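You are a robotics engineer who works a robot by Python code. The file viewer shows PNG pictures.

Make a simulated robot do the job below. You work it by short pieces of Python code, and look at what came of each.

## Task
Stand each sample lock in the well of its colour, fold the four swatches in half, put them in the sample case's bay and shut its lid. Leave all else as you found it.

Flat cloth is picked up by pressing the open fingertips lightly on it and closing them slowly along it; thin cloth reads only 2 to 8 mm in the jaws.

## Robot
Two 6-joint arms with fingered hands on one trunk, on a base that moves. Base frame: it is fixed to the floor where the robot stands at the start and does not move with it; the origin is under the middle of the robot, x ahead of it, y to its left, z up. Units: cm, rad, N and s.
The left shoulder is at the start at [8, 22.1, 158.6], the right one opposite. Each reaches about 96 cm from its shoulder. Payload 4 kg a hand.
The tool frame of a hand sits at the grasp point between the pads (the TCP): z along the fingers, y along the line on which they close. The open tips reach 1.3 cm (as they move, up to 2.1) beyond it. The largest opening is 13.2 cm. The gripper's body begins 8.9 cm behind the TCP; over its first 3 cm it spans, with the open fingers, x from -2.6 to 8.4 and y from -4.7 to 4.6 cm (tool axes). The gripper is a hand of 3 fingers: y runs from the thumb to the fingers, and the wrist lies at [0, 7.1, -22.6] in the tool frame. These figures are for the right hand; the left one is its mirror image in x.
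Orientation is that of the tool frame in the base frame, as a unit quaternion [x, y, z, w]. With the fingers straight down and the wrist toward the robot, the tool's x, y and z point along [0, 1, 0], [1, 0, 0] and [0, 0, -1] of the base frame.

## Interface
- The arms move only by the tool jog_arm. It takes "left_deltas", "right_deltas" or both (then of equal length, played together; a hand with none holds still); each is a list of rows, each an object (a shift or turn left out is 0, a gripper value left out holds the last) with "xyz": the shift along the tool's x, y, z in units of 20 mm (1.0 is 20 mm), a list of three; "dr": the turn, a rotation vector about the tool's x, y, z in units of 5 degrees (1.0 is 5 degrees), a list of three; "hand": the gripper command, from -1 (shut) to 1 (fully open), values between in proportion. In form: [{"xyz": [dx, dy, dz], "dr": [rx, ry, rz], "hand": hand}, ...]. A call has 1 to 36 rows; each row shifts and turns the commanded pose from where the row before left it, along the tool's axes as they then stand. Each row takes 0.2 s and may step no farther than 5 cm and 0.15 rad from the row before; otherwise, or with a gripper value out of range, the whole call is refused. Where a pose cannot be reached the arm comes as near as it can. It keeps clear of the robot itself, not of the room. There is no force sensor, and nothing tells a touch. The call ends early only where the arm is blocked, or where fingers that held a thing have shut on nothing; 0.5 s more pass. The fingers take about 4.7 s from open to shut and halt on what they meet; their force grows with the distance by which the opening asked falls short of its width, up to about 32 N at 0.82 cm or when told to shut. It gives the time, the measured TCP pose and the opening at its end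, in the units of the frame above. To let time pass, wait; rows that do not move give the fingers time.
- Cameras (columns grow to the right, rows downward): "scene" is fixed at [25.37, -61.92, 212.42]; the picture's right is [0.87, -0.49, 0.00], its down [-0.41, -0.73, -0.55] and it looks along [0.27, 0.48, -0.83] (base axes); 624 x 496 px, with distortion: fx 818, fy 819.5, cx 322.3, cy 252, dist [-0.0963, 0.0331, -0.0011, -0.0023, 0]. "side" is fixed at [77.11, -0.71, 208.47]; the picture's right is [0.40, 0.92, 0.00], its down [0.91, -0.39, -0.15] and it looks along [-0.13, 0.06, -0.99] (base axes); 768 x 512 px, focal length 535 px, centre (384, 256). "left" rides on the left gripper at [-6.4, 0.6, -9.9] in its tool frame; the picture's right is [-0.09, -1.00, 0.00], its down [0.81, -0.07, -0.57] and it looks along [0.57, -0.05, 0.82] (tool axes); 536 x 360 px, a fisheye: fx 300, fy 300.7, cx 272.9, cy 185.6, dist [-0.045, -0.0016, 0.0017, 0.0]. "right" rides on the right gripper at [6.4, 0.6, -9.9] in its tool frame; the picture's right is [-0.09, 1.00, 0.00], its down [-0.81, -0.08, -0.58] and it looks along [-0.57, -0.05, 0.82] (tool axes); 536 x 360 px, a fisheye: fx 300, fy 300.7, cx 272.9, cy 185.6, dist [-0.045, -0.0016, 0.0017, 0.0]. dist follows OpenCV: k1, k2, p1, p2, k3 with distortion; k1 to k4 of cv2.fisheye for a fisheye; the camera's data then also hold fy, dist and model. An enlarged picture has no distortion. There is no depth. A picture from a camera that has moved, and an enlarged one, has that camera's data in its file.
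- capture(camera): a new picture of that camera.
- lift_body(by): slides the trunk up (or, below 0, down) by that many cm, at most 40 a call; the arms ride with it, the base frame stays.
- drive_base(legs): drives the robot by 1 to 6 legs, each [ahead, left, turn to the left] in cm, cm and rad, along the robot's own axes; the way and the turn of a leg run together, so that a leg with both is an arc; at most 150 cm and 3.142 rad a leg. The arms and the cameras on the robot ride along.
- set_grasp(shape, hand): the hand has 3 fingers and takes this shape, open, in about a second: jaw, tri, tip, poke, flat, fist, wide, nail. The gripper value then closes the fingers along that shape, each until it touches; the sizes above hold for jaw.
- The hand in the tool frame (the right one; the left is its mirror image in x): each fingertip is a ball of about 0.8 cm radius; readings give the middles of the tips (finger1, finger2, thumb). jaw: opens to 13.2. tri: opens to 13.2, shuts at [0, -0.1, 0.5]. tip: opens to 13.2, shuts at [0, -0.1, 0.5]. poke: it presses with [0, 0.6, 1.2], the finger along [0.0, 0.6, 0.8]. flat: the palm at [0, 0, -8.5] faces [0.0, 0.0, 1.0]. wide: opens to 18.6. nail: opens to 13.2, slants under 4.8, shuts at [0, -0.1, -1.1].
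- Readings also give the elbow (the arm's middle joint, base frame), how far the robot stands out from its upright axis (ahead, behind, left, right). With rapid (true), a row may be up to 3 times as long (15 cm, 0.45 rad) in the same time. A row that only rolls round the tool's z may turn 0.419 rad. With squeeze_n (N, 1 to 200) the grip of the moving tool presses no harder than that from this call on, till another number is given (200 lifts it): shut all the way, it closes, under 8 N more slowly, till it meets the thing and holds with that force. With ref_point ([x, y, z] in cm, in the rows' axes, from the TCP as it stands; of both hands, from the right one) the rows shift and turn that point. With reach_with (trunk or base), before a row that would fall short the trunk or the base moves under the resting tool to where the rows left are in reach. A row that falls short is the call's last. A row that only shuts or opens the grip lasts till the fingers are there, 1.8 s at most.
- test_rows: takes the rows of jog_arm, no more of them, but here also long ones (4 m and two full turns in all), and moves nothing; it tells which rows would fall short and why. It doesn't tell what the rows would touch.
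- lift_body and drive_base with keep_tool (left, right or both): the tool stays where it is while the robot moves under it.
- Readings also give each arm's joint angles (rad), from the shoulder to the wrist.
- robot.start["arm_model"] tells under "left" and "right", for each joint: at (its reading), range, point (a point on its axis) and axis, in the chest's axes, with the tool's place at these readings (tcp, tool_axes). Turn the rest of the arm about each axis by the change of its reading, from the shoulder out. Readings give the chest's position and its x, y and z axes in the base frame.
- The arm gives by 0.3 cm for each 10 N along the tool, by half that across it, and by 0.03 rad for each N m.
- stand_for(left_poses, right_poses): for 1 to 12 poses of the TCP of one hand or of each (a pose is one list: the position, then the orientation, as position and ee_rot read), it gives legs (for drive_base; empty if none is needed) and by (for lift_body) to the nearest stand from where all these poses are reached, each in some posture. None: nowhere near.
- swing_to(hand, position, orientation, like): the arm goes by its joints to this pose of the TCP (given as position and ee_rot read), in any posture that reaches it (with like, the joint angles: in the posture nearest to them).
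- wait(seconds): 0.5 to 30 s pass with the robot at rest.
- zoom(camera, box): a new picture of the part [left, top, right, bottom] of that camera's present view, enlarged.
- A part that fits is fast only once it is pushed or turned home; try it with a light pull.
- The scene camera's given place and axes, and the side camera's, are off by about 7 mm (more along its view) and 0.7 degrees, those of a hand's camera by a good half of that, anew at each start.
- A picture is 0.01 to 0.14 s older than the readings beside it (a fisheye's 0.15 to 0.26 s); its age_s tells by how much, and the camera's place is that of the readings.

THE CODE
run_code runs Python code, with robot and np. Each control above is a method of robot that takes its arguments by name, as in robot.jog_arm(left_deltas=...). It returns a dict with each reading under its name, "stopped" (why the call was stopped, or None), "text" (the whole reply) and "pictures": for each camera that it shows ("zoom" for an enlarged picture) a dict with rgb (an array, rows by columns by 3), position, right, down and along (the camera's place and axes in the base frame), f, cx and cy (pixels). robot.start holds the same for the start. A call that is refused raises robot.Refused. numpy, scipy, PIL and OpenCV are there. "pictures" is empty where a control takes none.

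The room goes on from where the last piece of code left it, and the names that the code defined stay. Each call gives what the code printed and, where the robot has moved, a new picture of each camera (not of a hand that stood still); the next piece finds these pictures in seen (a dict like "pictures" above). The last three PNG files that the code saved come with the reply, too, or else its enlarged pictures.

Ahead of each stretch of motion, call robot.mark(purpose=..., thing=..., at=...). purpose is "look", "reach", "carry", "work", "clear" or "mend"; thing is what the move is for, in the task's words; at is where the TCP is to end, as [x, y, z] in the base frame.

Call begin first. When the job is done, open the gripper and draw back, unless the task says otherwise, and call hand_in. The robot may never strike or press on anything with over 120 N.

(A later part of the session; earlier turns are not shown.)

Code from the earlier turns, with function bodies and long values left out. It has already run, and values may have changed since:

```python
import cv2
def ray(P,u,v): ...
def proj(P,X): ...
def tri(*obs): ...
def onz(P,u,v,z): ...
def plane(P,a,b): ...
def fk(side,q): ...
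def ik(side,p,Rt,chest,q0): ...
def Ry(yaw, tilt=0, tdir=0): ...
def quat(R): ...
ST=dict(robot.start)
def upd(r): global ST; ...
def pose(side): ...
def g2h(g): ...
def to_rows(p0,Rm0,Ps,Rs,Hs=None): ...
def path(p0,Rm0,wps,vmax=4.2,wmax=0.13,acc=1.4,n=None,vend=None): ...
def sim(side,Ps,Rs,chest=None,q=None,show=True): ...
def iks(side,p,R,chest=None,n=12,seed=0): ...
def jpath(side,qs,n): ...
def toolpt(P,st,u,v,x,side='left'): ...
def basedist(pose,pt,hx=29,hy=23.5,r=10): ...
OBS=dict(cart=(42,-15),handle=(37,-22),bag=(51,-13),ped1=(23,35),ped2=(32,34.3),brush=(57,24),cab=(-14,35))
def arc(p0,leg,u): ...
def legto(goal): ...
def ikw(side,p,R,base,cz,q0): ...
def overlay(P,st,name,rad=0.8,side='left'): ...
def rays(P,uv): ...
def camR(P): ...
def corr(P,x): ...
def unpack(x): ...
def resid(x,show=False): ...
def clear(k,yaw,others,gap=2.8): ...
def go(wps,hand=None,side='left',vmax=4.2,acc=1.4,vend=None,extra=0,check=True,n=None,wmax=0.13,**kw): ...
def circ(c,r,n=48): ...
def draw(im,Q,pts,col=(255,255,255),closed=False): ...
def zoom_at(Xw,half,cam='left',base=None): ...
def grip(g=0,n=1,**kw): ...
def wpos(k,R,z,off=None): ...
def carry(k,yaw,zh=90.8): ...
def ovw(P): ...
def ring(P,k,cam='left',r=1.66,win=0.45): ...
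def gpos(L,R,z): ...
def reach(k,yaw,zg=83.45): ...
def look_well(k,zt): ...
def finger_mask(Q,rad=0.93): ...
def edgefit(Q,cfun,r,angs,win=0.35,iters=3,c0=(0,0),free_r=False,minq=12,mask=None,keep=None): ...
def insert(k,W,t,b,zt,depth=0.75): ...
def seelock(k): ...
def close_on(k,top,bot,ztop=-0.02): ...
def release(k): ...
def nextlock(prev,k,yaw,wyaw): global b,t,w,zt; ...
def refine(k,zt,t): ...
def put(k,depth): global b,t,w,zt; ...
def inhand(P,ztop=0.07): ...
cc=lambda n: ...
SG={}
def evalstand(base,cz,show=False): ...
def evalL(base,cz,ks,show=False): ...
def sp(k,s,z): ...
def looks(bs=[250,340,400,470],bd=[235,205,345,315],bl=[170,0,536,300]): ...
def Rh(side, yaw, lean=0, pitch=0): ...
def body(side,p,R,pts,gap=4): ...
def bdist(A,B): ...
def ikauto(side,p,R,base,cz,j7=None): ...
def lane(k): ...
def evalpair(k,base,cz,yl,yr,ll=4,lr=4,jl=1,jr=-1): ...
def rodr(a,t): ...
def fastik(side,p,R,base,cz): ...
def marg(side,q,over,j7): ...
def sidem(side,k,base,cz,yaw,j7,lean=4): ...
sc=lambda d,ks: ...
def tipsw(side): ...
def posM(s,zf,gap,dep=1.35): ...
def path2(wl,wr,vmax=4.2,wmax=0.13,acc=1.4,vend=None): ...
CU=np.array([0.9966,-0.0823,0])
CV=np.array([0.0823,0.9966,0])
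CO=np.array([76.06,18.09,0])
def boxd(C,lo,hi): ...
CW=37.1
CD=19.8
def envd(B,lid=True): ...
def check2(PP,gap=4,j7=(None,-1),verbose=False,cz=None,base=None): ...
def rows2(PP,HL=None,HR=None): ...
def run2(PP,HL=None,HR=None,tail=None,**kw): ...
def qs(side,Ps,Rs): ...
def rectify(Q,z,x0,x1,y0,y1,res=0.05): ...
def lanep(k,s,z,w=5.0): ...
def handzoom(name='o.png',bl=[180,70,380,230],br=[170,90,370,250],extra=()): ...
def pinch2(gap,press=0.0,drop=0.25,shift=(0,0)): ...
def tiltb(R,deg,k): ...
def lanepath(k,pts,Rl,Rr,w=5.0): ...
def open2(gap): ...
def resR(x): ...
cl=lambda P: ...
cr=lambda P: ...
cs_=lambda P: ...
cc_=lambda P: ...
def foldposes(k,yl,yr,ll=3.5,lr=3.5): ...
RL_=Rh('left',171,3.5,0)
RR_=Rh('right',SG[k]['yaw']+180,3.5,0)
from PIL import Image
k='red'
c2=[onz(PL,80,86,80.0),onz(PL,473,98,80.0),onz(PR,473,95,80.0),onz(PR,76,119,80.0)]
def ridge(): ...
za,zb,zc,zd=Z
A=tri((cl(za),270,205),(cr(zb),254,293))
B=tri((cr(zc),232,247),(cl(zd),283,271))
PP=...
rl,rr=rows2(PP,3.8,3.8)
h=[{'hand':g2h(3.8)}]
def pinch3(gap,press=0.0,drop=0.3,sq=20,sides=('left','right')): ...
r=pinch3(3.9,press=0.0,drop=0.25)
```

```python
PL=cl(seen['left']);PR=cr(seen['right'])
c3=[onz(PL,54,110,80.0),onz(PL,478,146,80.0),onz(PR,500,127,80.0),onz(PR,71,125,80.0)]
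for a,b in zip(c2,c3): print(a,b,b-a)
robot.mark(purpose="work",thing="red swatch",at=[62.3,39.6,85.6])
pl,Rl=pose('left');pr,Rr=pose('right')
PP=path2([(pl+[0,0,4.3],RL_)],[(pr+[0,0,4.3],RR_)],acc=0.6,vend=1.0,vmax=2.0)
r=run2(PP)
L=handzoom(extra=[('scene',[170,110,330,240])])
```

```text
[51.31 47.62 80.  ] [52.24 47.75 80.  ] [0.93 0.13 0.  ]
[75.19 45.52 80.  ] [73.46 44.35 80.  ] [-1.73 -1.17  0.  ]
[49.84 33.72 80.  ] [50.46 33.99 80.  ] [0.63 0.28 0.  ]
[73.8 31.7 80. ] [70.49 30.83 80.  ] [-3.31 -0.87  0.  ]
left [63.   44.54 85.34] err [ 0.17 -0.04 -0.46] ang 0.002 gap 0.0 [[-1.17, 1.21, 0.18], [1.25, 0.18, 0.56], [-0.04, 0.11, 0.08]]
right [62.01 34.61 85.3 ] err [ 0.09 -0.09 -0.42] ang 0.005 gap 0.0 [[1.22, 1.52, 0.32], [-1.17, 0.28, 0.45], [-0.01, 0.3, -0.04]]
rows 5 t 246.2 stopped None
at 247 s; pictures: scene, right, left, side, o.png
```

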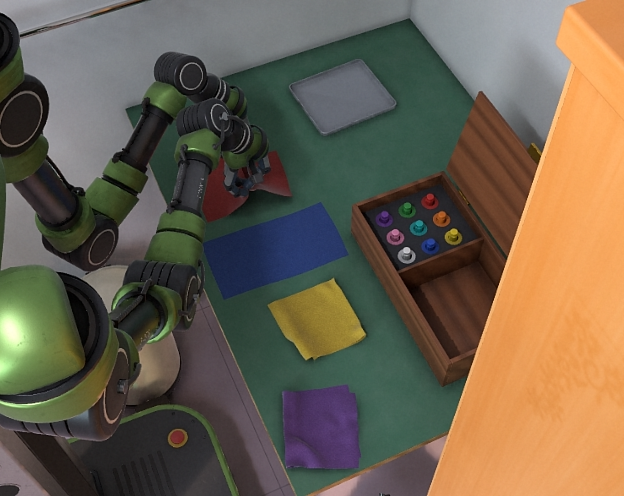

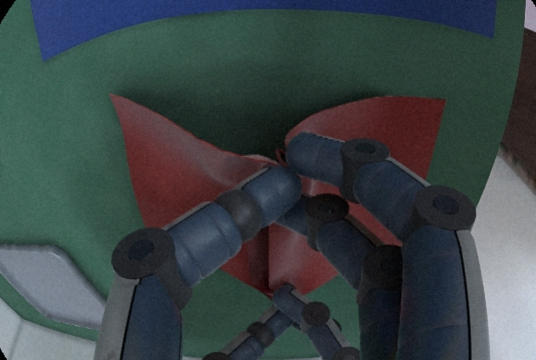

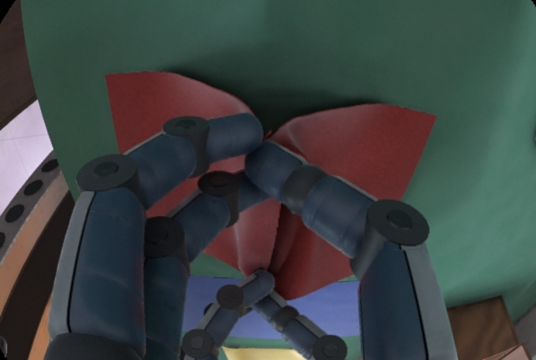

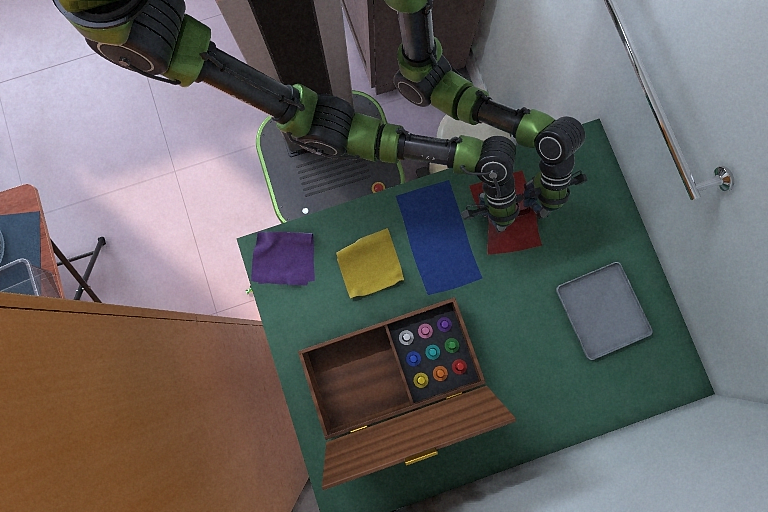

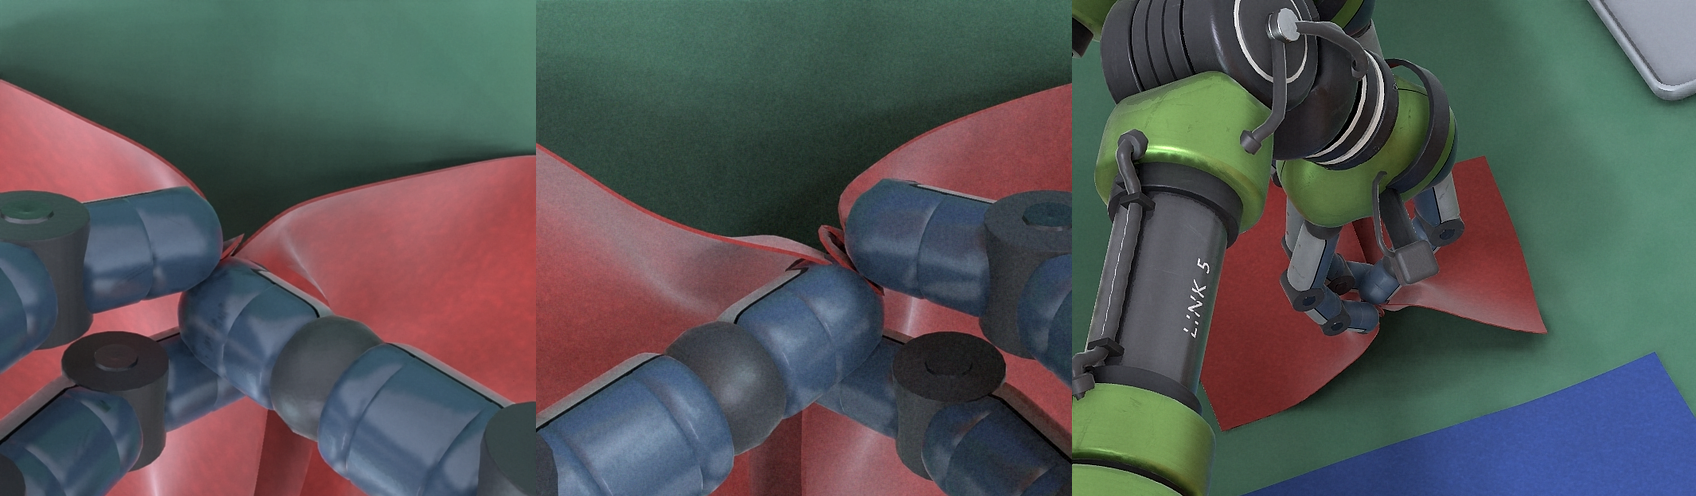

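```python
pl,Rl=pose('left');pr,Rr=pose('right')
u=np.r_[SG[k]['u'],0]
def rel(pts,pl,pr,u,Rl,Rr):
    wl=[(np.r_[(pl+u*s)[:2],z],tiltb(Rl,t,u)) for s,z,t in pts];wr=[(np.r_[(pr+u*s)[:2],z],tiltb(Rr,t,u)) for s,z,t in pts];return wl,wr
PP=path2(*rel([(-1.3,89.5,0),(-7.5,94.0,0)],pl,pr,u,RL_,RR_),vmax=3.2,acc=1.0,vend=0.8)
print(check2(PP,gap=0))
rl,rr=rows2(PP);t=robot.test_rows(left_deltas=rl,right_deltas=rr)['text'];print(t)
if t.startswith('every row'):
    robot.mark(purpose="work",thing="red swatch",at=list((PP[0][0][-1]+PP[1][0][-1])/2))
    r=run2(PP)
    L=handzoom(bl=[150,40,400,290],br=[150,60,400,310],extra=[('scene',[150,100,310,240])])
```

```text
{'mL': 0.22, 'mR': 0.34, 'arms': 1.39, 'walls': 16.9, 'lid': 33.61, 'table': 4.45, 'ward': 40.7, 'rail': 6.85}
every row is in reach
left fingertips at the last pose, as now bent (base frame): [[54.5, 46.3, 93.8], [55.1, 43.8, 93.5], [55.4, 45.0, 93.9]]
right fingertips at the last pose, as now bent (base frame): [[53.0, 34.0, 93.6], [54.3, 36.4, 93.5], [54.2, 35.1, 93.9]]
left [55.52 45.   94.01] err [0.01 0.02 0.01] ang 0.002 gap 0.0 [[-1.17, 1.21, 0.18], [1.25, 0.18, 0.56], [-0.04, 0.11, 0.08]]
right [54.5  35.05 93.94] err [-0.02  0.   -0.06] ang 0.003 gap 0.0 [[1.25, 1.33, 0.28], [-1.17, 0.28, 0.45], [-0.01, 0.3, -0.04]]
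rows 8 t 251.9 stopped None
at 252 s; pictures: scene, right, left, side, o.png
```

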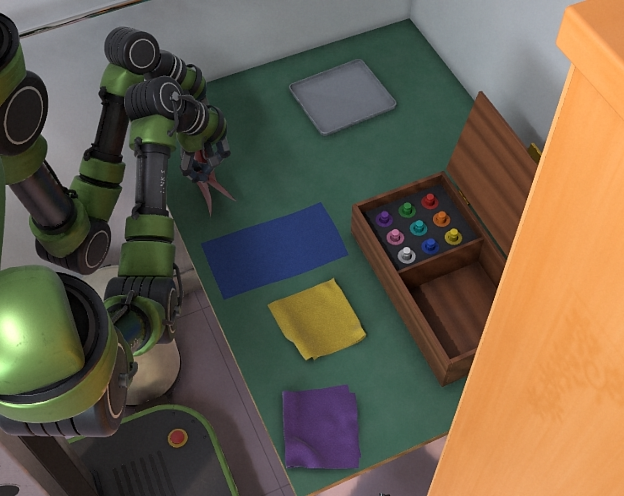

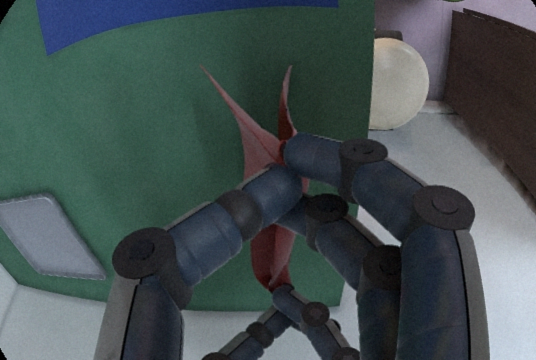

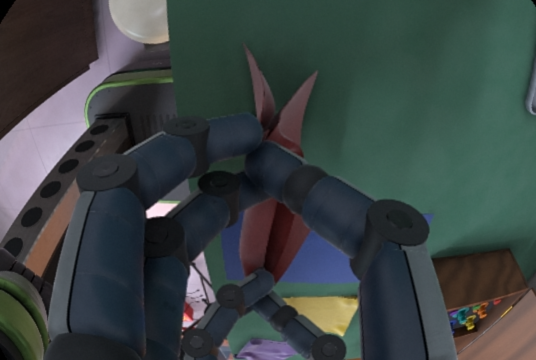

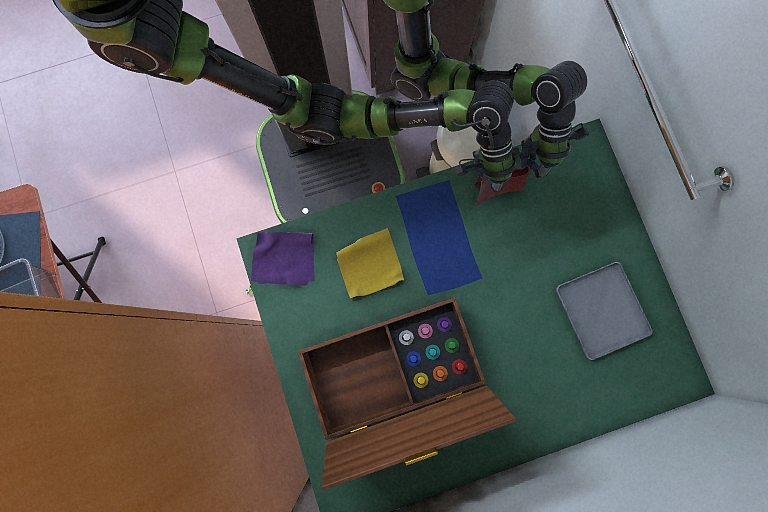

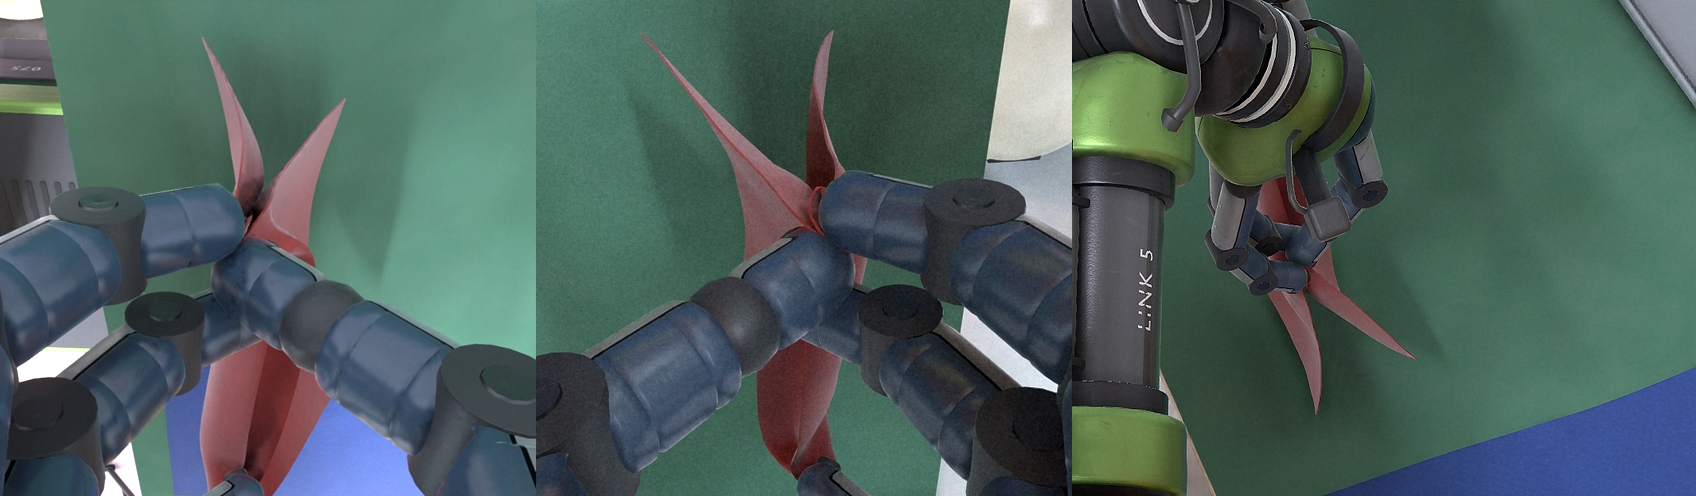

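```python
zl,zr,zs=L
sd=robot.zoom(camera='side',box=[460,150,550,220])['pictures']['zoom']
Image.fromarray(cv2.convertScaleAbs(sd['rgb'],alpha=1.7)).save('o.png')
print(tri((cr(zr),641-536,32),(cc_(zs),1416-1072,359)),tri((cr(zr),833-536,30),(cc_(zs),1316-1072,415)))
for uv in ((202,37),(346,98)):
    print([onz(cl(zl),*uv,z) for z in (81,82,83,84)])
```

```text
(array([58.61, 31.96, 85.48]), [0.12, 0.12]) (array([52.89, 33.83, 81.71]), [0.08, 0.08])
[array([53.37, 47.26, 81.  ]), array([53.49, 47.46, 82.  ]), array([53.6 , 47.65, 83.  ]), array([53.72, 47.85, 84.  ])]
[array([58.9, 44.7, 81. ]), array([58.77, 45.01, 82.  ]), array([58.64, 45.32, 83.  ]), array([58.5 , 45.63, 84.  ])]
at 256 s; pictures: o.png
```

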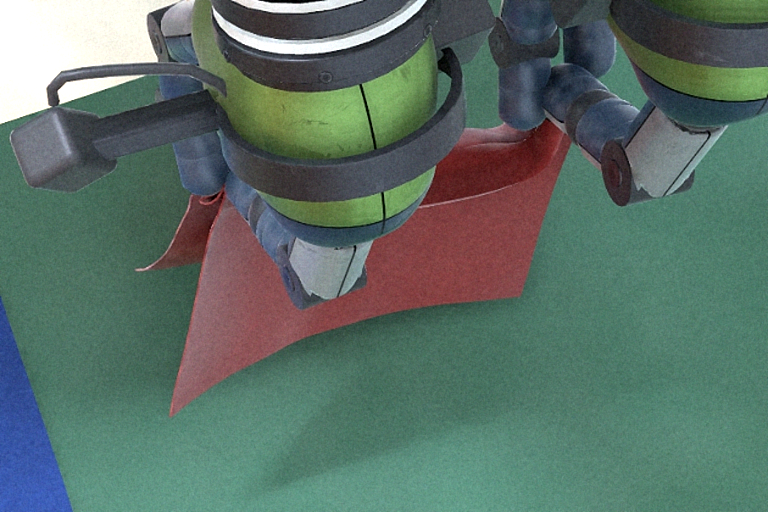

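```python
pl,Rl=pose('left');pr,Rr=pose('right')
PP=path2(*rel([(0.3,93.0,-13),(2.6,90.0,-17),(6.5,87.0,-9),(11,84.4,3),(15.5,83,14)],pl,pr,u,RL_,RR_),vmax=3.6,acc=1.2,vend=0.8)
print(check2(PP,gap=0,verbose=True))
rl,rr=rows2(PP);t=robot.test_rows(left_deltas=rl,right_deltas=rr)['text'];print(t)
```

```text
0 [55.52 45.   94.  ] [ 0.75  0.03  0.    2.28  0.52 -1.8   2.62] 0.2 [54.5  35.05 93.93] [-1.15  0.64  0.    1.36 -0.56 -1.6  -2.15] 0.41 1.4
1 [55.57 45.   93.83] [ 0.72  0.06  0.    2.25  0.47 -1.85  2.64] 0.15 [54.55 35.05 93.77] [-1.12  0.66  0.    1.32 -0.5  -1.62 -2.16] 0.39 1.6
2 [55.75 44.99 93.22] [ 0.67  0.11  0.    2.18  0.4  -1.92  2.66] 0.09 [54.73 35.04 93.2 ] [-1.08  0.7   0.    1.25 -0.4  -1.63 -2.17] 0.38 1.8
3 [57.4  44.89 90.8 ] [ 0.62  0.14  0.    2.06  0.33 -1.89  2.66] 0.12 [56.38 34.94 90.8 ] [-1.03  0.74  0.    1.11 -0.32 -1.57 -2.17] 0.44 1.8
4 [60.   44.74 88.39] [ 0.6   0.14  0.    1.98  0.34 -1.76  2.65] 0.24 [58.98 34.79 88.39] [-1.02  0.76  0.    1.   -0.36 -1.45 -2.16] 0.35 1.8
5 [62.87 44.57 86.43] [ 0.6   0.12  0.    1.93  0.38 -1.6   2.63] 0.38 [61.85 34.62 86.43] [-1.01  0.76  0.    0.93 -0.45 -1.32 -2.12] 0.29 1.7
6 [65.54 44.41 84.84] [ 0.6   0.1   0.    1.89  0.45 -1.43  2.58] 0.42 [64.52 34.46 84.84] [-1.01  0.76  0.    0.87 -0.57 -1.2  -2.06] 0.24 1.6
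7 [67.81 44.28 83.9 ] [ 0.6   0.08  0.    1.85  0.51 -1.3   2.53] 0.47 [66.79 34.33 83.9 ] [-1.01  0.76  0.    0.8  -0.69 -1.1  -1.99] 0.19 1.5
8 [69.51 44.18 83.35] [ 0.6   0.08  0.    1.82  0.55 -1.21  2.5 ] 0.51 [68.49 34.23 83.35] [-1.01  0.78  0.    0.74 -0.78 -1.03 -1.92] 0.15 1.5
9 [70.59 44.12 83.09] [ 0.59  0.08  0.    1.8   0.58 -1.15  2.47] 0.53 [69.57 34.17 83.09] [-1.01  0.79  0.    0.69 -0.84 -0.99 -1.87] 0.12 1.5
10 [70.99 44.09 83.  ] [ 0.59  0.08  0.    1.79  0.6  -1.13  2.46] 0.54 [69.97 34.14 83.  ] [-1.01  0.79  0.    0.67 -0.87 -0.98 -1.84] 0.11 1.5
{'mL': 0.09, 'mR': 0.11, 'arms': 1.43, 'walls': 11.41, 'lid': 27.69, 'table': 1.51, 'ward': 40.59, 'rail': 6.83}
every row is in reach
left fingertips at the last pose, as now bent (base frame): [[70.0, 45.5, 82.5], [70.7, 42.9, 82.4], [70.9, 44.1, 82.9]]
right fingertips at the last pose, as now bent (base frame): [[68.6, 33.1, 82.4], [69.9, 35.4, 82.6], [69.7, 34.2, 83.0]]
at 259 s; pictures: scene, side
```

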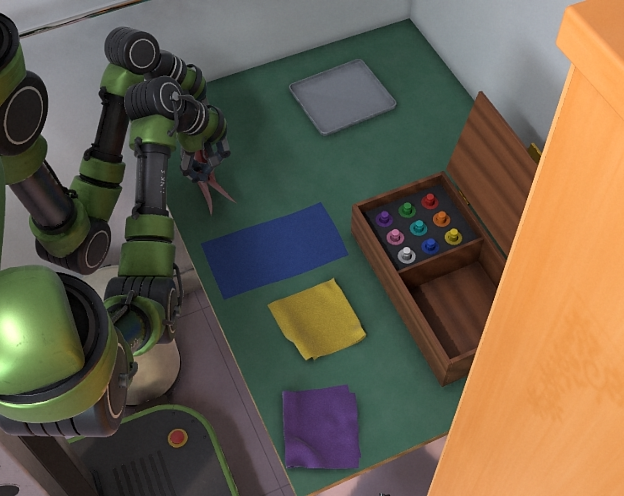

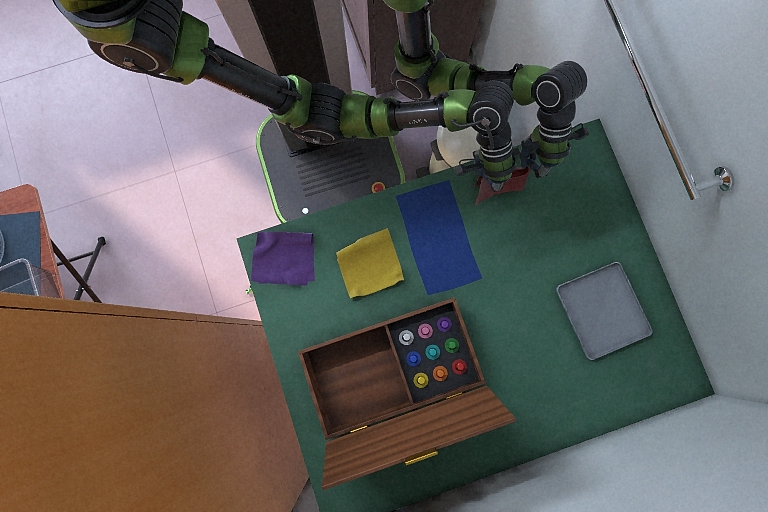

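```python
PP=path2(*rel([(0.5,92.9,-12),(2.8,90.0,-17),(6.5,87.0,-10),(10.5,84.5,1),(14.5,83,12)],pl,pr,u,RL_,RR_),vmax=3.4,acc=1.2,vend=0.8)
print(check2(PP,gap=0))
rl,rr=rows2(PP);t=robot.test_rows(left_deltas=rl,right_deltas=rr)['text'];print(t)
if t.startswith('every row'):
    robot.mark(purpose="work",thing="red swatch",at=list((PP[0][0][-1]+PP[1][0][-1])/2))
    r=run2(PP)
    L=handzoom(bl=[20,0,340,320],br=[210,10,530,330],extra=[('scene',[170,100,330,240])])
```

```text
{'mL': 0.1, 'mR': 0.13, 'arms': 1.43, 'walls': 11.93, 'lid': 28.37, 'table': 1.53, 'ward': 40.58, 'rail': 6.84}
every row is in reach
left fingertips at the last pose, as now bent (base frame): [[69.0, 45.5, 82.5], [69.7, 43.0, 82.4], [69.9, 44.2, 82.9]]
right fingertips at the last pose, as now bent (base frame): [[67.7, 33.1, 82.4], [68.9, 35.5, 82.6], [68.7, 34.2, 83.0]]
left [69.98 44.19 82.97] err [-0.02  0.04 -0.03] ang 0.003 gap 0.0 [[-1.17, 1.21, 0.18], [1.25, 0.18, 0.56], [0.05, 0.28, 0.06]]
right [69.08 34.22 83.04] err [0.1  0.02 0.04] ang 0.006 gap 0.0 [[1.25, 1.33, 0.28], [-1.17, 0.28, 0.45], [-0.06, 0.45, 0.06]]
rows 11 t 264.9 stopped None
at 265 s; pictures: scene, right, left, side, o.png
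```

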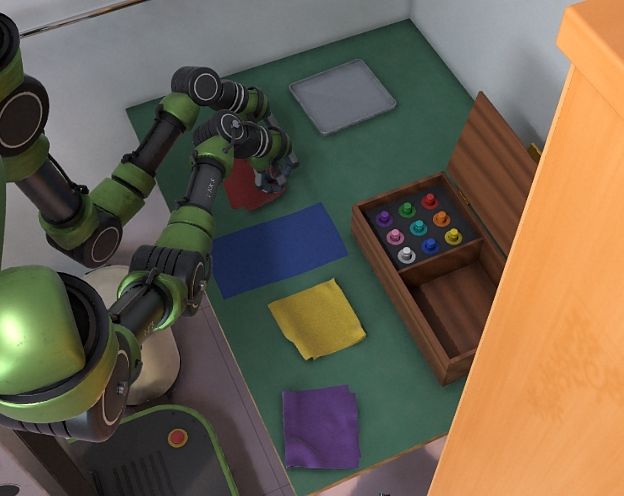

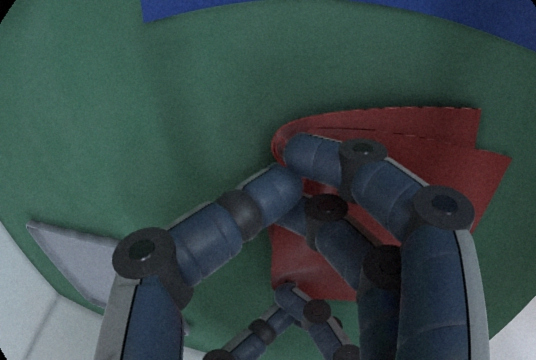

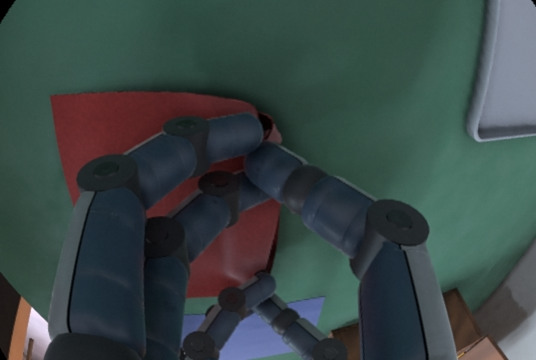

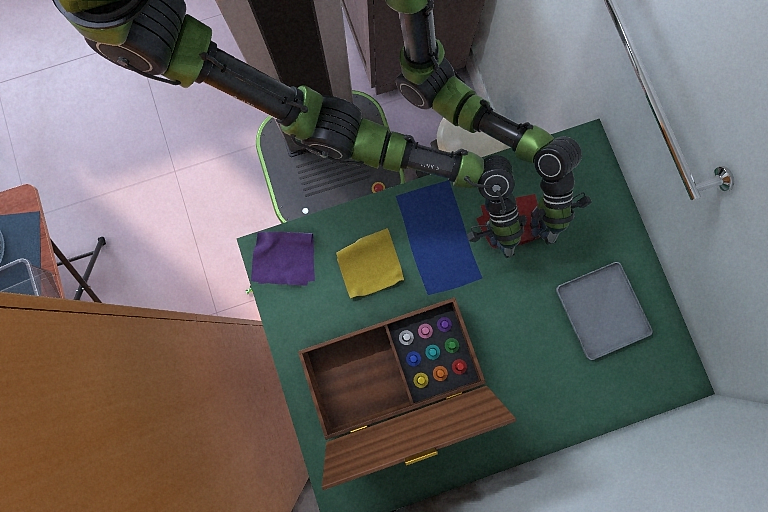

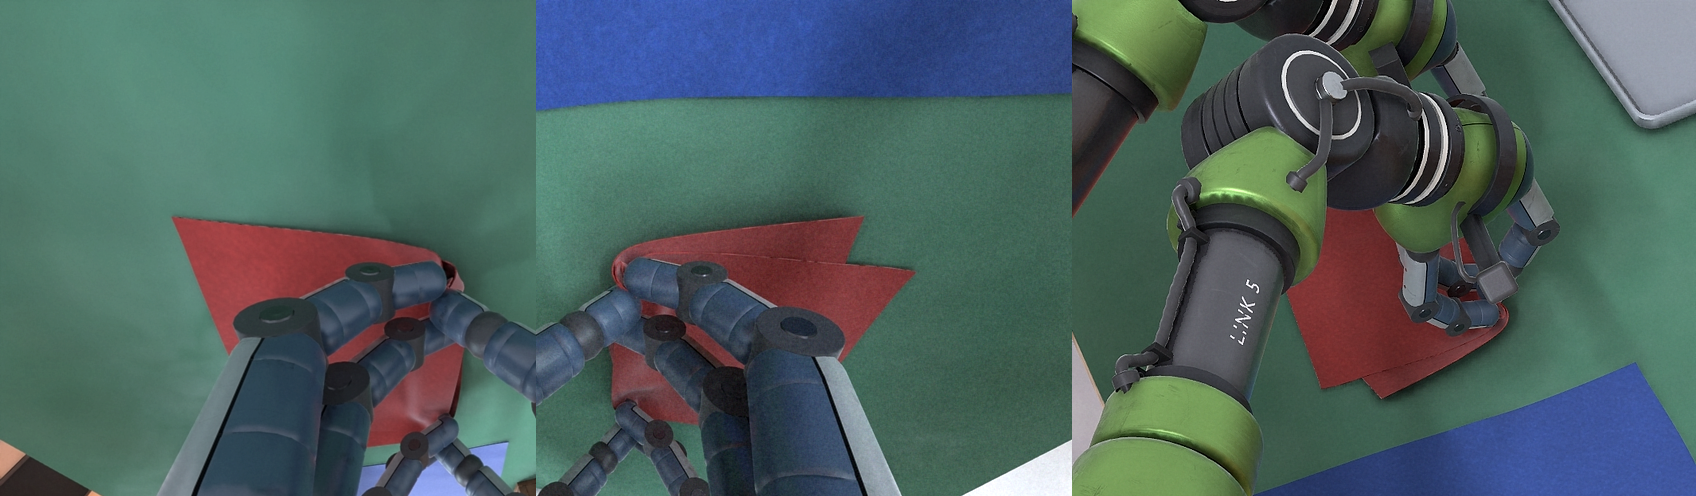

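```python
robot.mark(purpose="clear",thing="red swatch",at=[69.5,39.2,83.0])
r=open2(3.4)
L=handzoom(bl=[140,40,400,300],br=[150,50,410,310],extra=[('scene',[200,120,320,225])])
```

```text
3.42 3.32 None
at 266 s; pictures: scene, right, left, side, o.png
```

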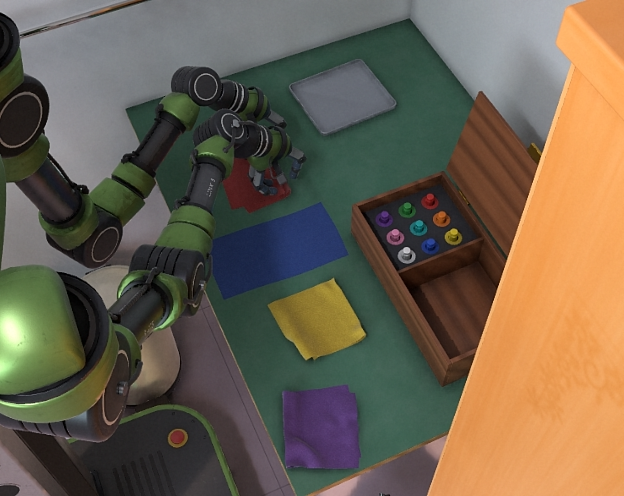

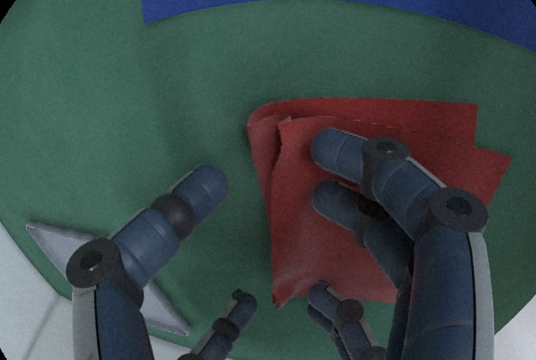

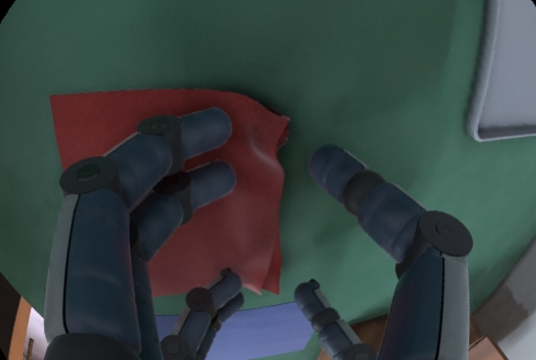

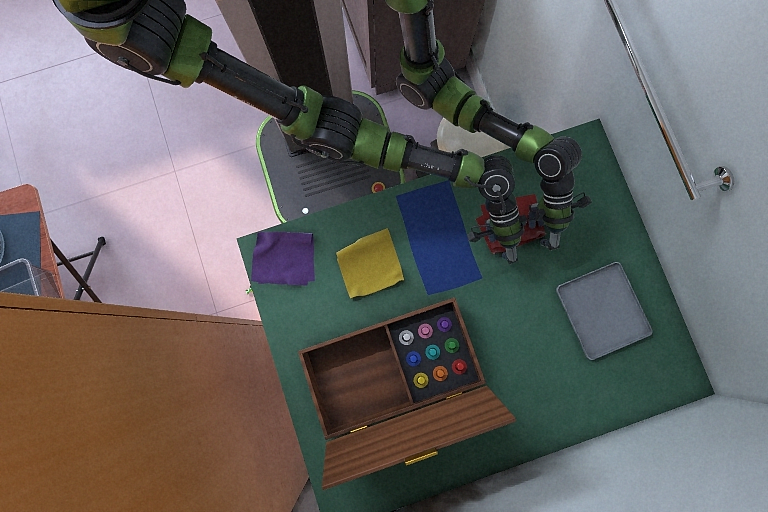

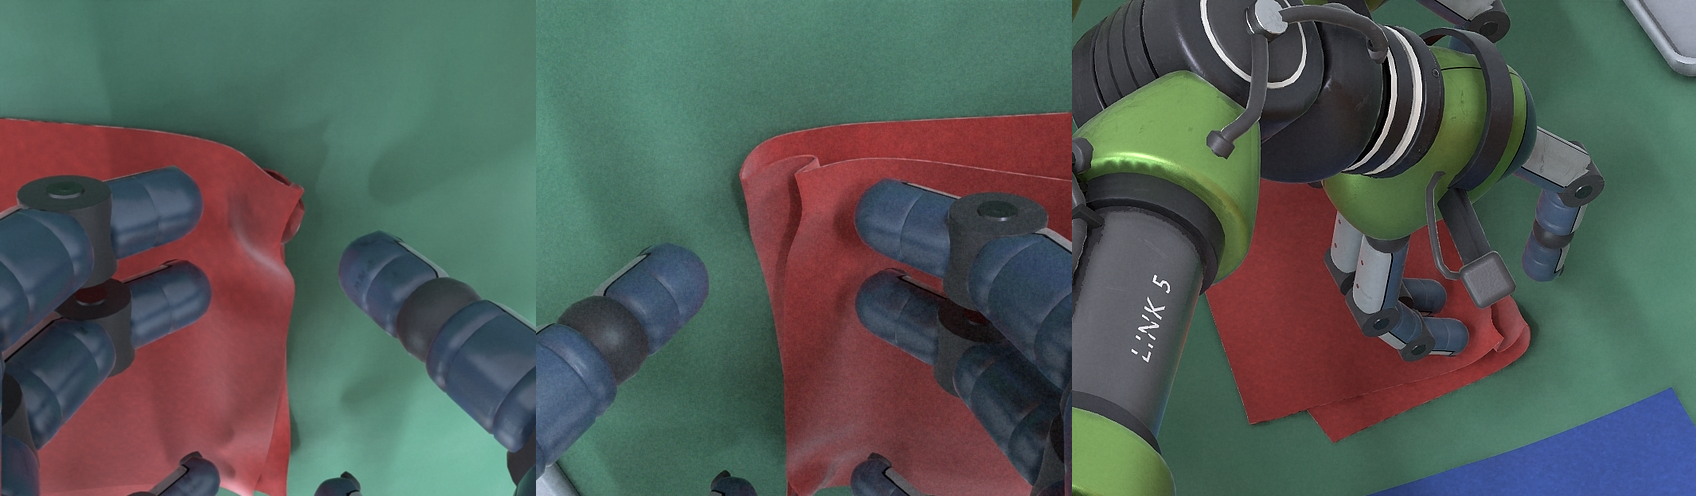

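```python
print(OBS); print(ST['stands out'],ST['robot x, y, heading'],ST['chest position'],ST['trunk travel left (down, up)'])
a=robot.zoom(camera='side',box=[150,60,450,300])['pictures']['zoom'];b=robot.zoom(camera='scene',box=[60,300,360,496])['pictures']['zoom']
Image.fromarray(cv2.convertScaleAbs(a['rgb'],alpha=1.3)).save('a.png');Image.fromarray(cv2.convertScaleAbs(b['rgb'],alpha=1.5)).save('b.png')
```

```text
{'cart': (42, -15), 'handle': (37, -22), 'bag': (51, -13), 'ped1': (23, 35), 'ped2': (32, 34.3), 'brush': (57, 24), 'cab': (-14, 35)}
[58.0, 29.0, 53.0, 32.0] [13.12, 6.83, -0.107] [13.61, 7.0, 133.71] [-58.8, 25.2]
at 266 s; pictures: a.png, b.png
```

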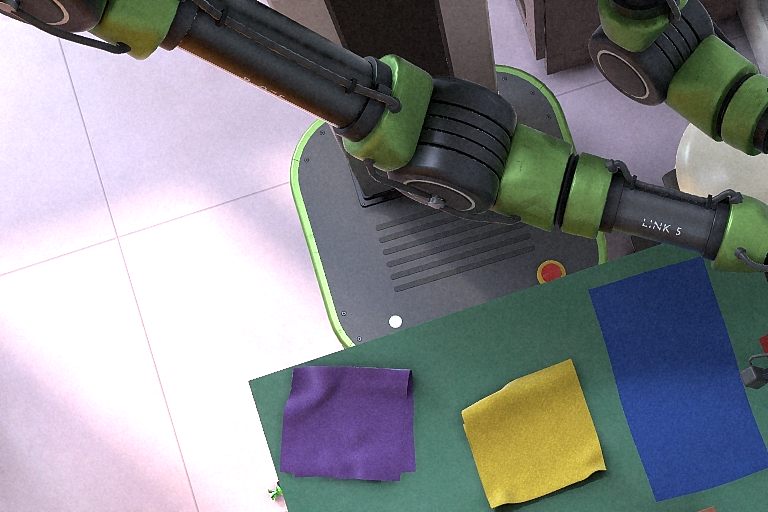

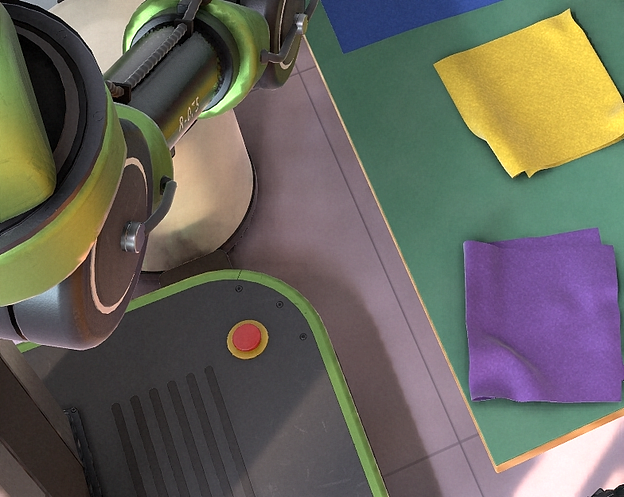

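```python
a=robot.zoom(camera='side',box=[285,305,435,455])['pictures']['zoom'];b=robot.zoom(camera='scene',box=[360,225,530,395])['pictures']['zoom']
A_=cs_(a);B_=cc_(b)
def cp(u,v,z): return np.r_[CO+u*CU+v*CV,z] if len(CO)==2 else CO+u*CU+v*CV+[0,0,z-CO[2]]
print(CO,CU,CV,CD,CW)
def over(P,segs,name,alpha=1.6,scale=2):
    im=cv2.resize(cv2.convertScaleAbs(P['rgb'],alpha=alpha),None,fx=scale,fy=scale,interpolation=cv2.INTER_CUBIC)
    for S,col in segs:
        for X in S:
            uv=np.ravel(proj(P,np.array(X,float)));cv2.circle(im,(int(round((uv[0]+.5)*scale-.5)),int(round((uv[1]+.5)*scale-.5))),2,col,-1)
    Image.fromarray(im).save(name)
def rect(u0,u1,v0,v1,z,n=12):
    f=np.linspace(0,1,n);c=[(u0,v0),(u1,v0),(u1,v1),(u0,v1),(u0,v0)]
    return [np.r_[CO[:2]+(a[0]+(b[0]-a[0])*t)*CU[:2]+(a[1]+(b[1]-a[1])*t)*CV[:2],z] for a,b in zip(c[:-1],c[1:]) for t in f]
segs=[(rect(1,CD-1,-CW+1,-17.6,88.85),(0,255,0)),(rect(1,CD-1,-CW+1,-17.6,80.9),(255,255,0))]
over(A_,segs,'a.png');over(B_,segs,'b.png')
```

```text
[76.06 18.09  0.  ] [ 1.   -0.08  0.  ] [0.08 1.   0.  ] 19.8 37.1
at 266 s; pictures: a.png, b.png
```

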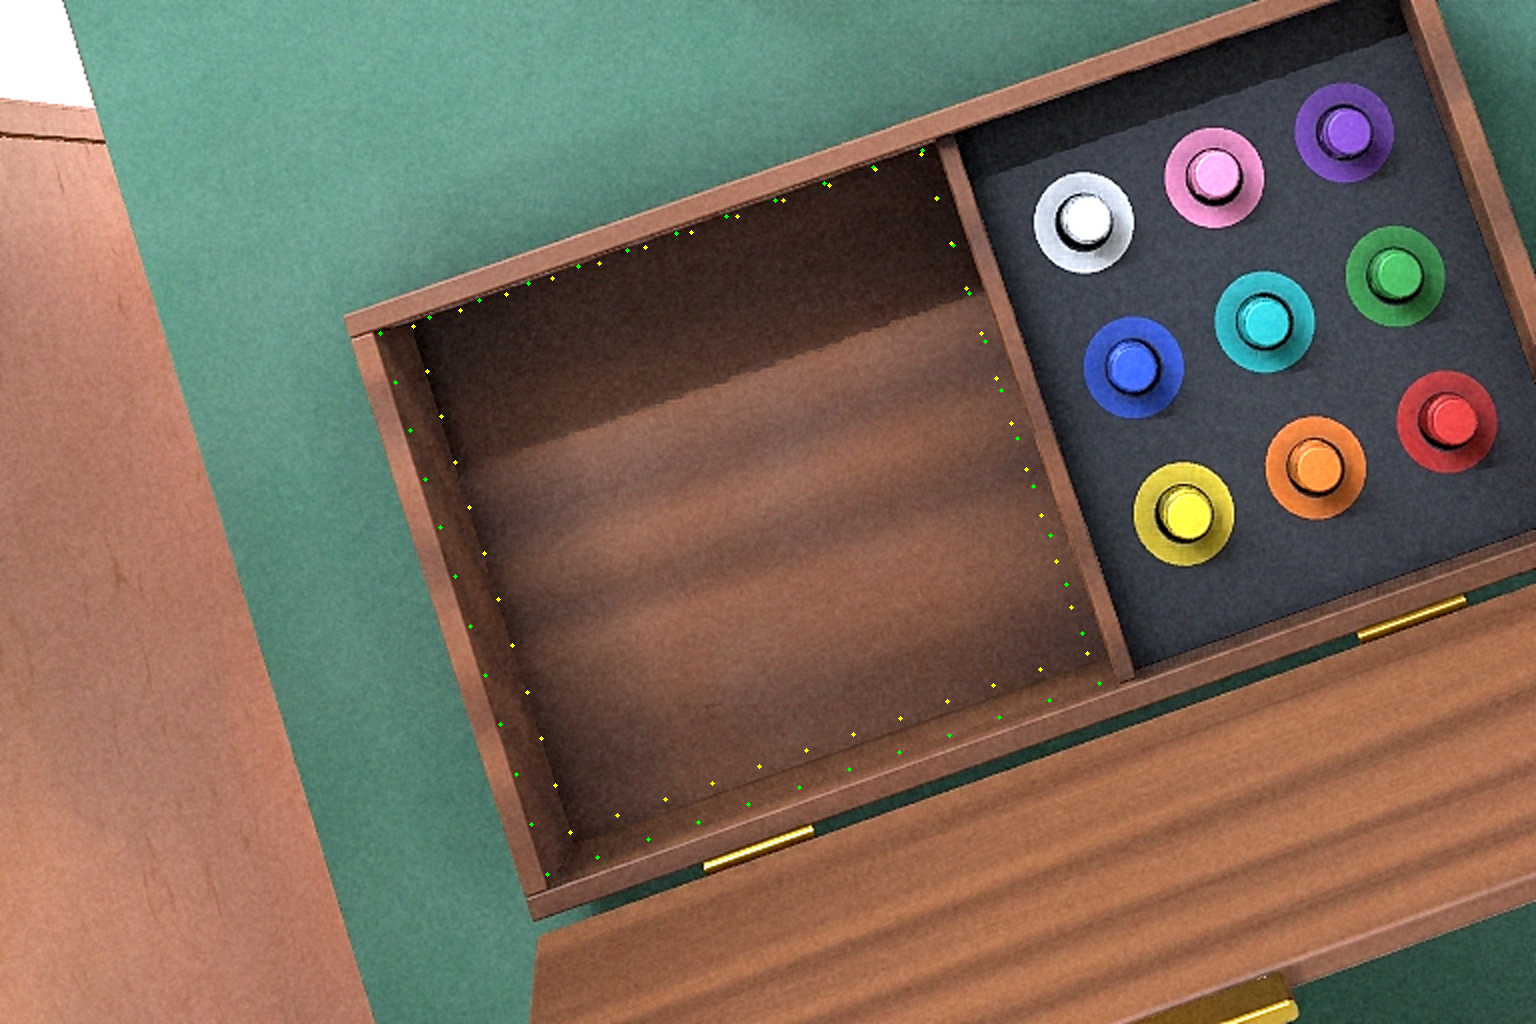

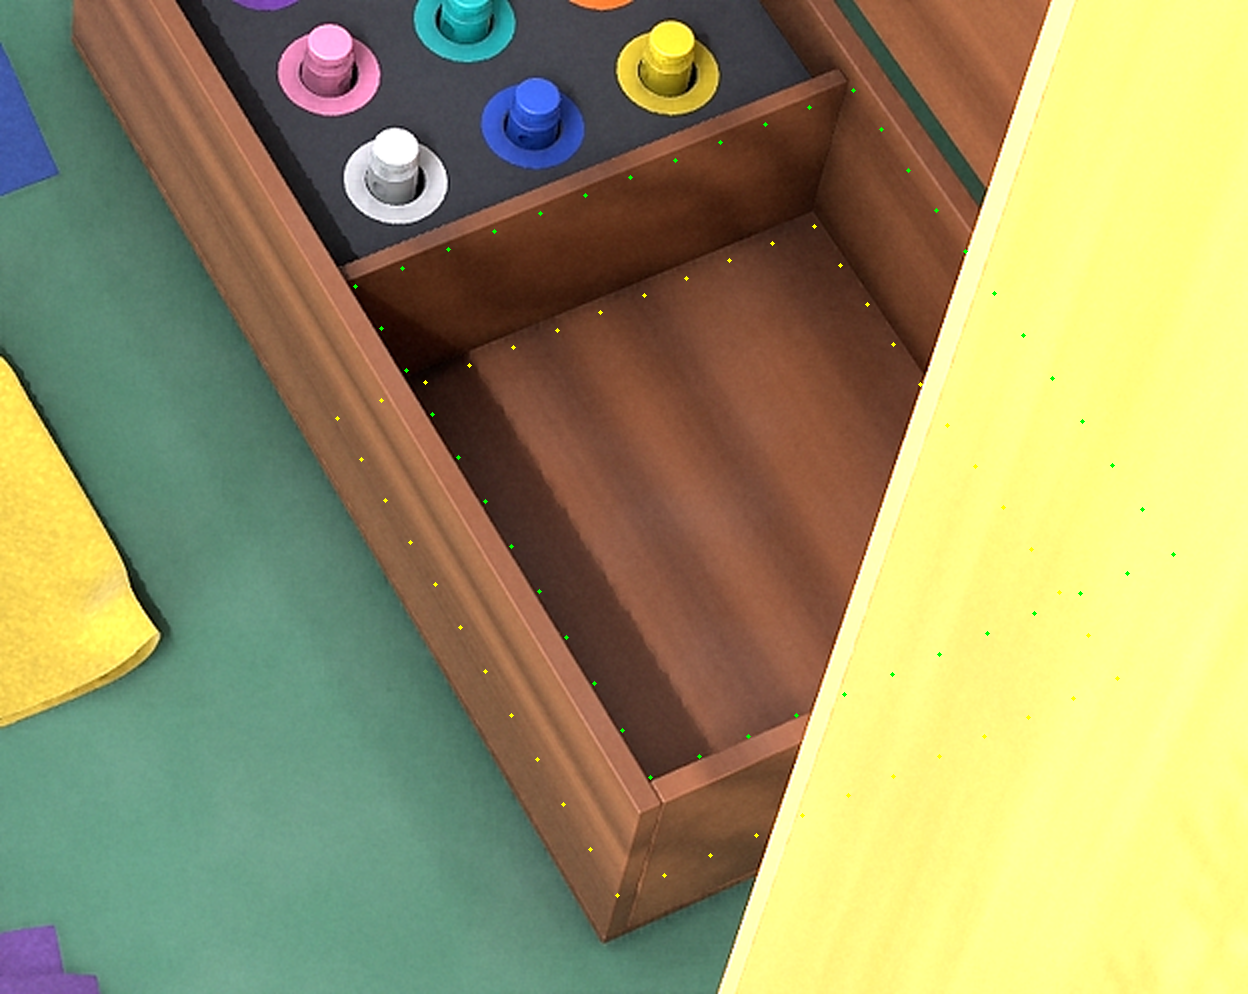

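```python
CYAW=np.degrees(np.arctan2(CU[1],CU[0]));VB=-26.65
def cpt(u,v,z): return np.r_[(CO+u*CU+v*CV)[:2],z]
def baypath(pts,yl,yr,w=5.0,ll=3.5,lr=3.5,v0=VB):
    Rl=Rh('left',yl,ll,0);Rr=Rh('right',yr,lr,0)
    return [(cpt(u,v0+w,z),tiltb(Rl,t,CU)) for u,z,t in pts],[(cpt(u,v0-w,z),tiltb(Rr,t,CU)) for u,z,t in pts]
BP=[(-5,97,0),(5,95,6),(12,89,14),(15.2,84,17)]
def mins(side,W,base,cz,j):
    return min(marg(side,*fastik(side,p,R,base,cz)[:2],j) for p,R in W)
res=[]
for bx in np.arange(2,16.1,1.0):
  for by in np.arange(-22,8,2.0):
    for bh in (-0.5,-0.3,-0.1,0.1,0.3):
      b=np.array([bx,by,bh]);cl_=min(basedist(b,p,hx=28) for p in OBS.values())
      if cl_<2 or cl_>5: continue
      for cz in (126,130,133.7):
        best=None
        for yl in range(175,119,-5):
            wl,wr=baypath(BP,yl,175)
            m=mins('left',wl,b,cz,1)
            if m>0.06: best=(yl,m);break
        if best is None: continue
        mr=max((mins('right',baypath(BP,175,yr)[1],b,cz,-1),yr) for yr in (175,))
        res.append((best[0],round(best[1],2),round(mr[0],2),bx,by,bh,cz,round(cl_,1)))
res=[x for x in res if x[2]>0.05];res.sort(reverse=True)
for x in res[:40]: print(x)
```

```text
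(160, np.float64(0.08), np.float64(0.06), np.float64(6.0), np.float64(-22.0), 0.1, 130, np.float64(2.8))
(160, np.float64(0.06), np.float64(0.1), np.float64(5.0), np.float64(-22.0), 0.1, 126, np.float64(3.8))
(155, np.float64(0.13), np.float64(0.15), np.float64(6.0), np.float64(-22.0), 0.1, 126, np.float64(2.8))
(155, np.float64(0.1), np.float64(0.21), np.float64(6.0), np.float64(-20.0), 0.1, 126, np.float64(2.6))
(155, np.float64(0.09), np.float64(0.15), np.float64(5.0), np.float64(-20.0), 0.1, 126, np.float64(3.6))
(155, np.float64(0.08), np.float64(0.26), np.float64(6.0), np.float64(-18.0), 0.1, 126, np.float64(2.4))
(155, np.float64(0.08), np.float64(0.2), np.float64(5.0), np.float64(-18.0), 0.1, 126, np.float64(3.4))
(150, np.float64(0.11), np.float64(0.28), np.float64(6.0), np.float64(-16.0), 0.1, 126, np.float64(2.2))
(150, np.float64(0.1), np.float64(0.07), np.float64(7.0), np.float64(-16.0), -0.1, 126, np.float64(2.4))
(150, np.float64(0.09), np.float64(0.27), np.float64(6.0), np.float64(-14.0), 0.1, 126, np.float64(2.0))
(150, np.float64(0.08), np.float64(0.06), np.float64(7.0), np.float64(-12.0), -0.1, 130, np.float64(2.8))
(150, np.float64(0.07), np.float64(0.11), np.float64(7.0), np.float64(-14.0), -0.1, 126, np.float64(2.6))
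(145, np.float64(0.12), np.float64(0.09), np.float64(7.0), np.float64(-10.0), -0.1, 130, np.float64(3.0))
(145, np.float64(0.12), np.float64(0.09), np.float64(6.0), np.float64(-12.0), -0.1, 126, np.float64(3.8))
(145, np.float64(0.11), np.float64(0.15), np.float64(8.0), np.float64(-10.0), -0.1, 130, np.float64(2.1))
(145, np.float64(0.11), np.float64(0.15), np.float64(7.0), np.float64(-12.0), -0.1, 126, np.float64(2.8))
(145, np.float64(0.11), np.float64(0.08), np.float64(8.0), np.float64(-8.0), -0.1, 133.7, np.float64(2.3))
(145, np.float64(0.1), np.float64(0.12), np.float64(6.0), np.float64(-10.0), -0.1, 126, np.float64(4.0))
(145, np.float64(0.1), np.float64(0.06), np.float64(6.0), np.float64(-8.0), -0.1, 130, np.float64(4.2))
(145, np.float64(0.09), np.float64(0.18), np.float64(8.0), np.float64(-8.0), -0.1, 130, np.float64(2.3))
(145, np.float64(0.09), np.float64(0.18), np.float64(7.0), np.float64(-10.0), -0.1, 126, np.float64(3.0))
(145, np.float64(0.09), np.float64(0.12), np.float64(7.0), np.float64(-8.0), -0.1, 130, np.float64(3.2))
(145, np.float64(0.08), np.float64(0.23), np.float64(8.0), np.float64(-10.0), -0.1, 126, np.float64(2.1))
(145, np.float64(0.08), np.float64(0.11), np.float64(8.0), np.float64(-6.0), -0.1, 133.7, np.float64(2.5))
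(145, np.float64(0.08), np.float64(0.09), np.float64(6.0), np.float64(-6.0), -0.1, 130, np.float64(4.4))
(145, np.float64(0.07), np.float64(0.2), np.float64(7.0), np.float64(-8.0), -0.1, 126, np.float64(3.2))
(145, np.float64(0.07), np.float64(0.16), np.float64(6.0), np.float64(-8.0), -0.1, 126, np.float64(4.2))
(145, np.float64(0.07), np.float64(0.15), np.float64(7.0), np.float64(-6.0), -0.1, 130, np.float64(3.4))
(145, np.float64(0.06), np.float64(0.08), np.float64(7.0), np.float64(-4.0), -0.1, 133.7, np.float64(3.7))
(140, np.float64(0.13), np.float64(0.19), np.float64(8.0), np.float64(-6.0), -0.1, 130, np.float64(2.5))
(140, np.float64(0.13), np.float64(0.14), np.float64(8.0), np.float64(-4.0), -0.1, 133.7, np.float64(2.7))
(140, np.float64(0.12), np.float64(0.2), np.float64(8.0), np.float64(-8.0), -0.1, 126, np.float64(2.3))
(140, np.float64(0.12), np.float64(0.17), np.float64(6.0), np.float64(-6.0), -0.1, 126, np.float64(4.4))
(140, np.float64(0.12), np.float64(0.12), np.float64(6.0), np.float64(-4.0), -0.1, 130, np.float64(4.7))
(140, np.float64(0.11), np.float64(0.17), np.float64(7.0), np.float64(-6.0), -0.1, 126, np.float64(3.4))
(140, np.float64(0.11), np.float64(0.16), np.float64(7.0), np.float64(-4.0), -0.1, 130, np.float64(3.7))
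(140, np.float64(0.1), np.float64(0.17), np.float64(8.0), np.float64(-6.0), -0.1, 126, np.float64(2.5))
(140, np.float64(0.1), np.float64(0.16), np.float64(8.0), np.float64(-4.0), -0.1, 130, np.float64(2.7))
(140, np.float64(0.1), np.float64(0.14), np.float64(9.0), np.float64(-2.0), -0.1, 133.7, np.float64(2.4))
(140, np.float64(0.1), np.float64(0.14), np.float64(8.0), np.float64(-2.0), -0.1, 133.7, np.float64(3.3))
at 266 s; pictures: none, as the robot has not moved
```

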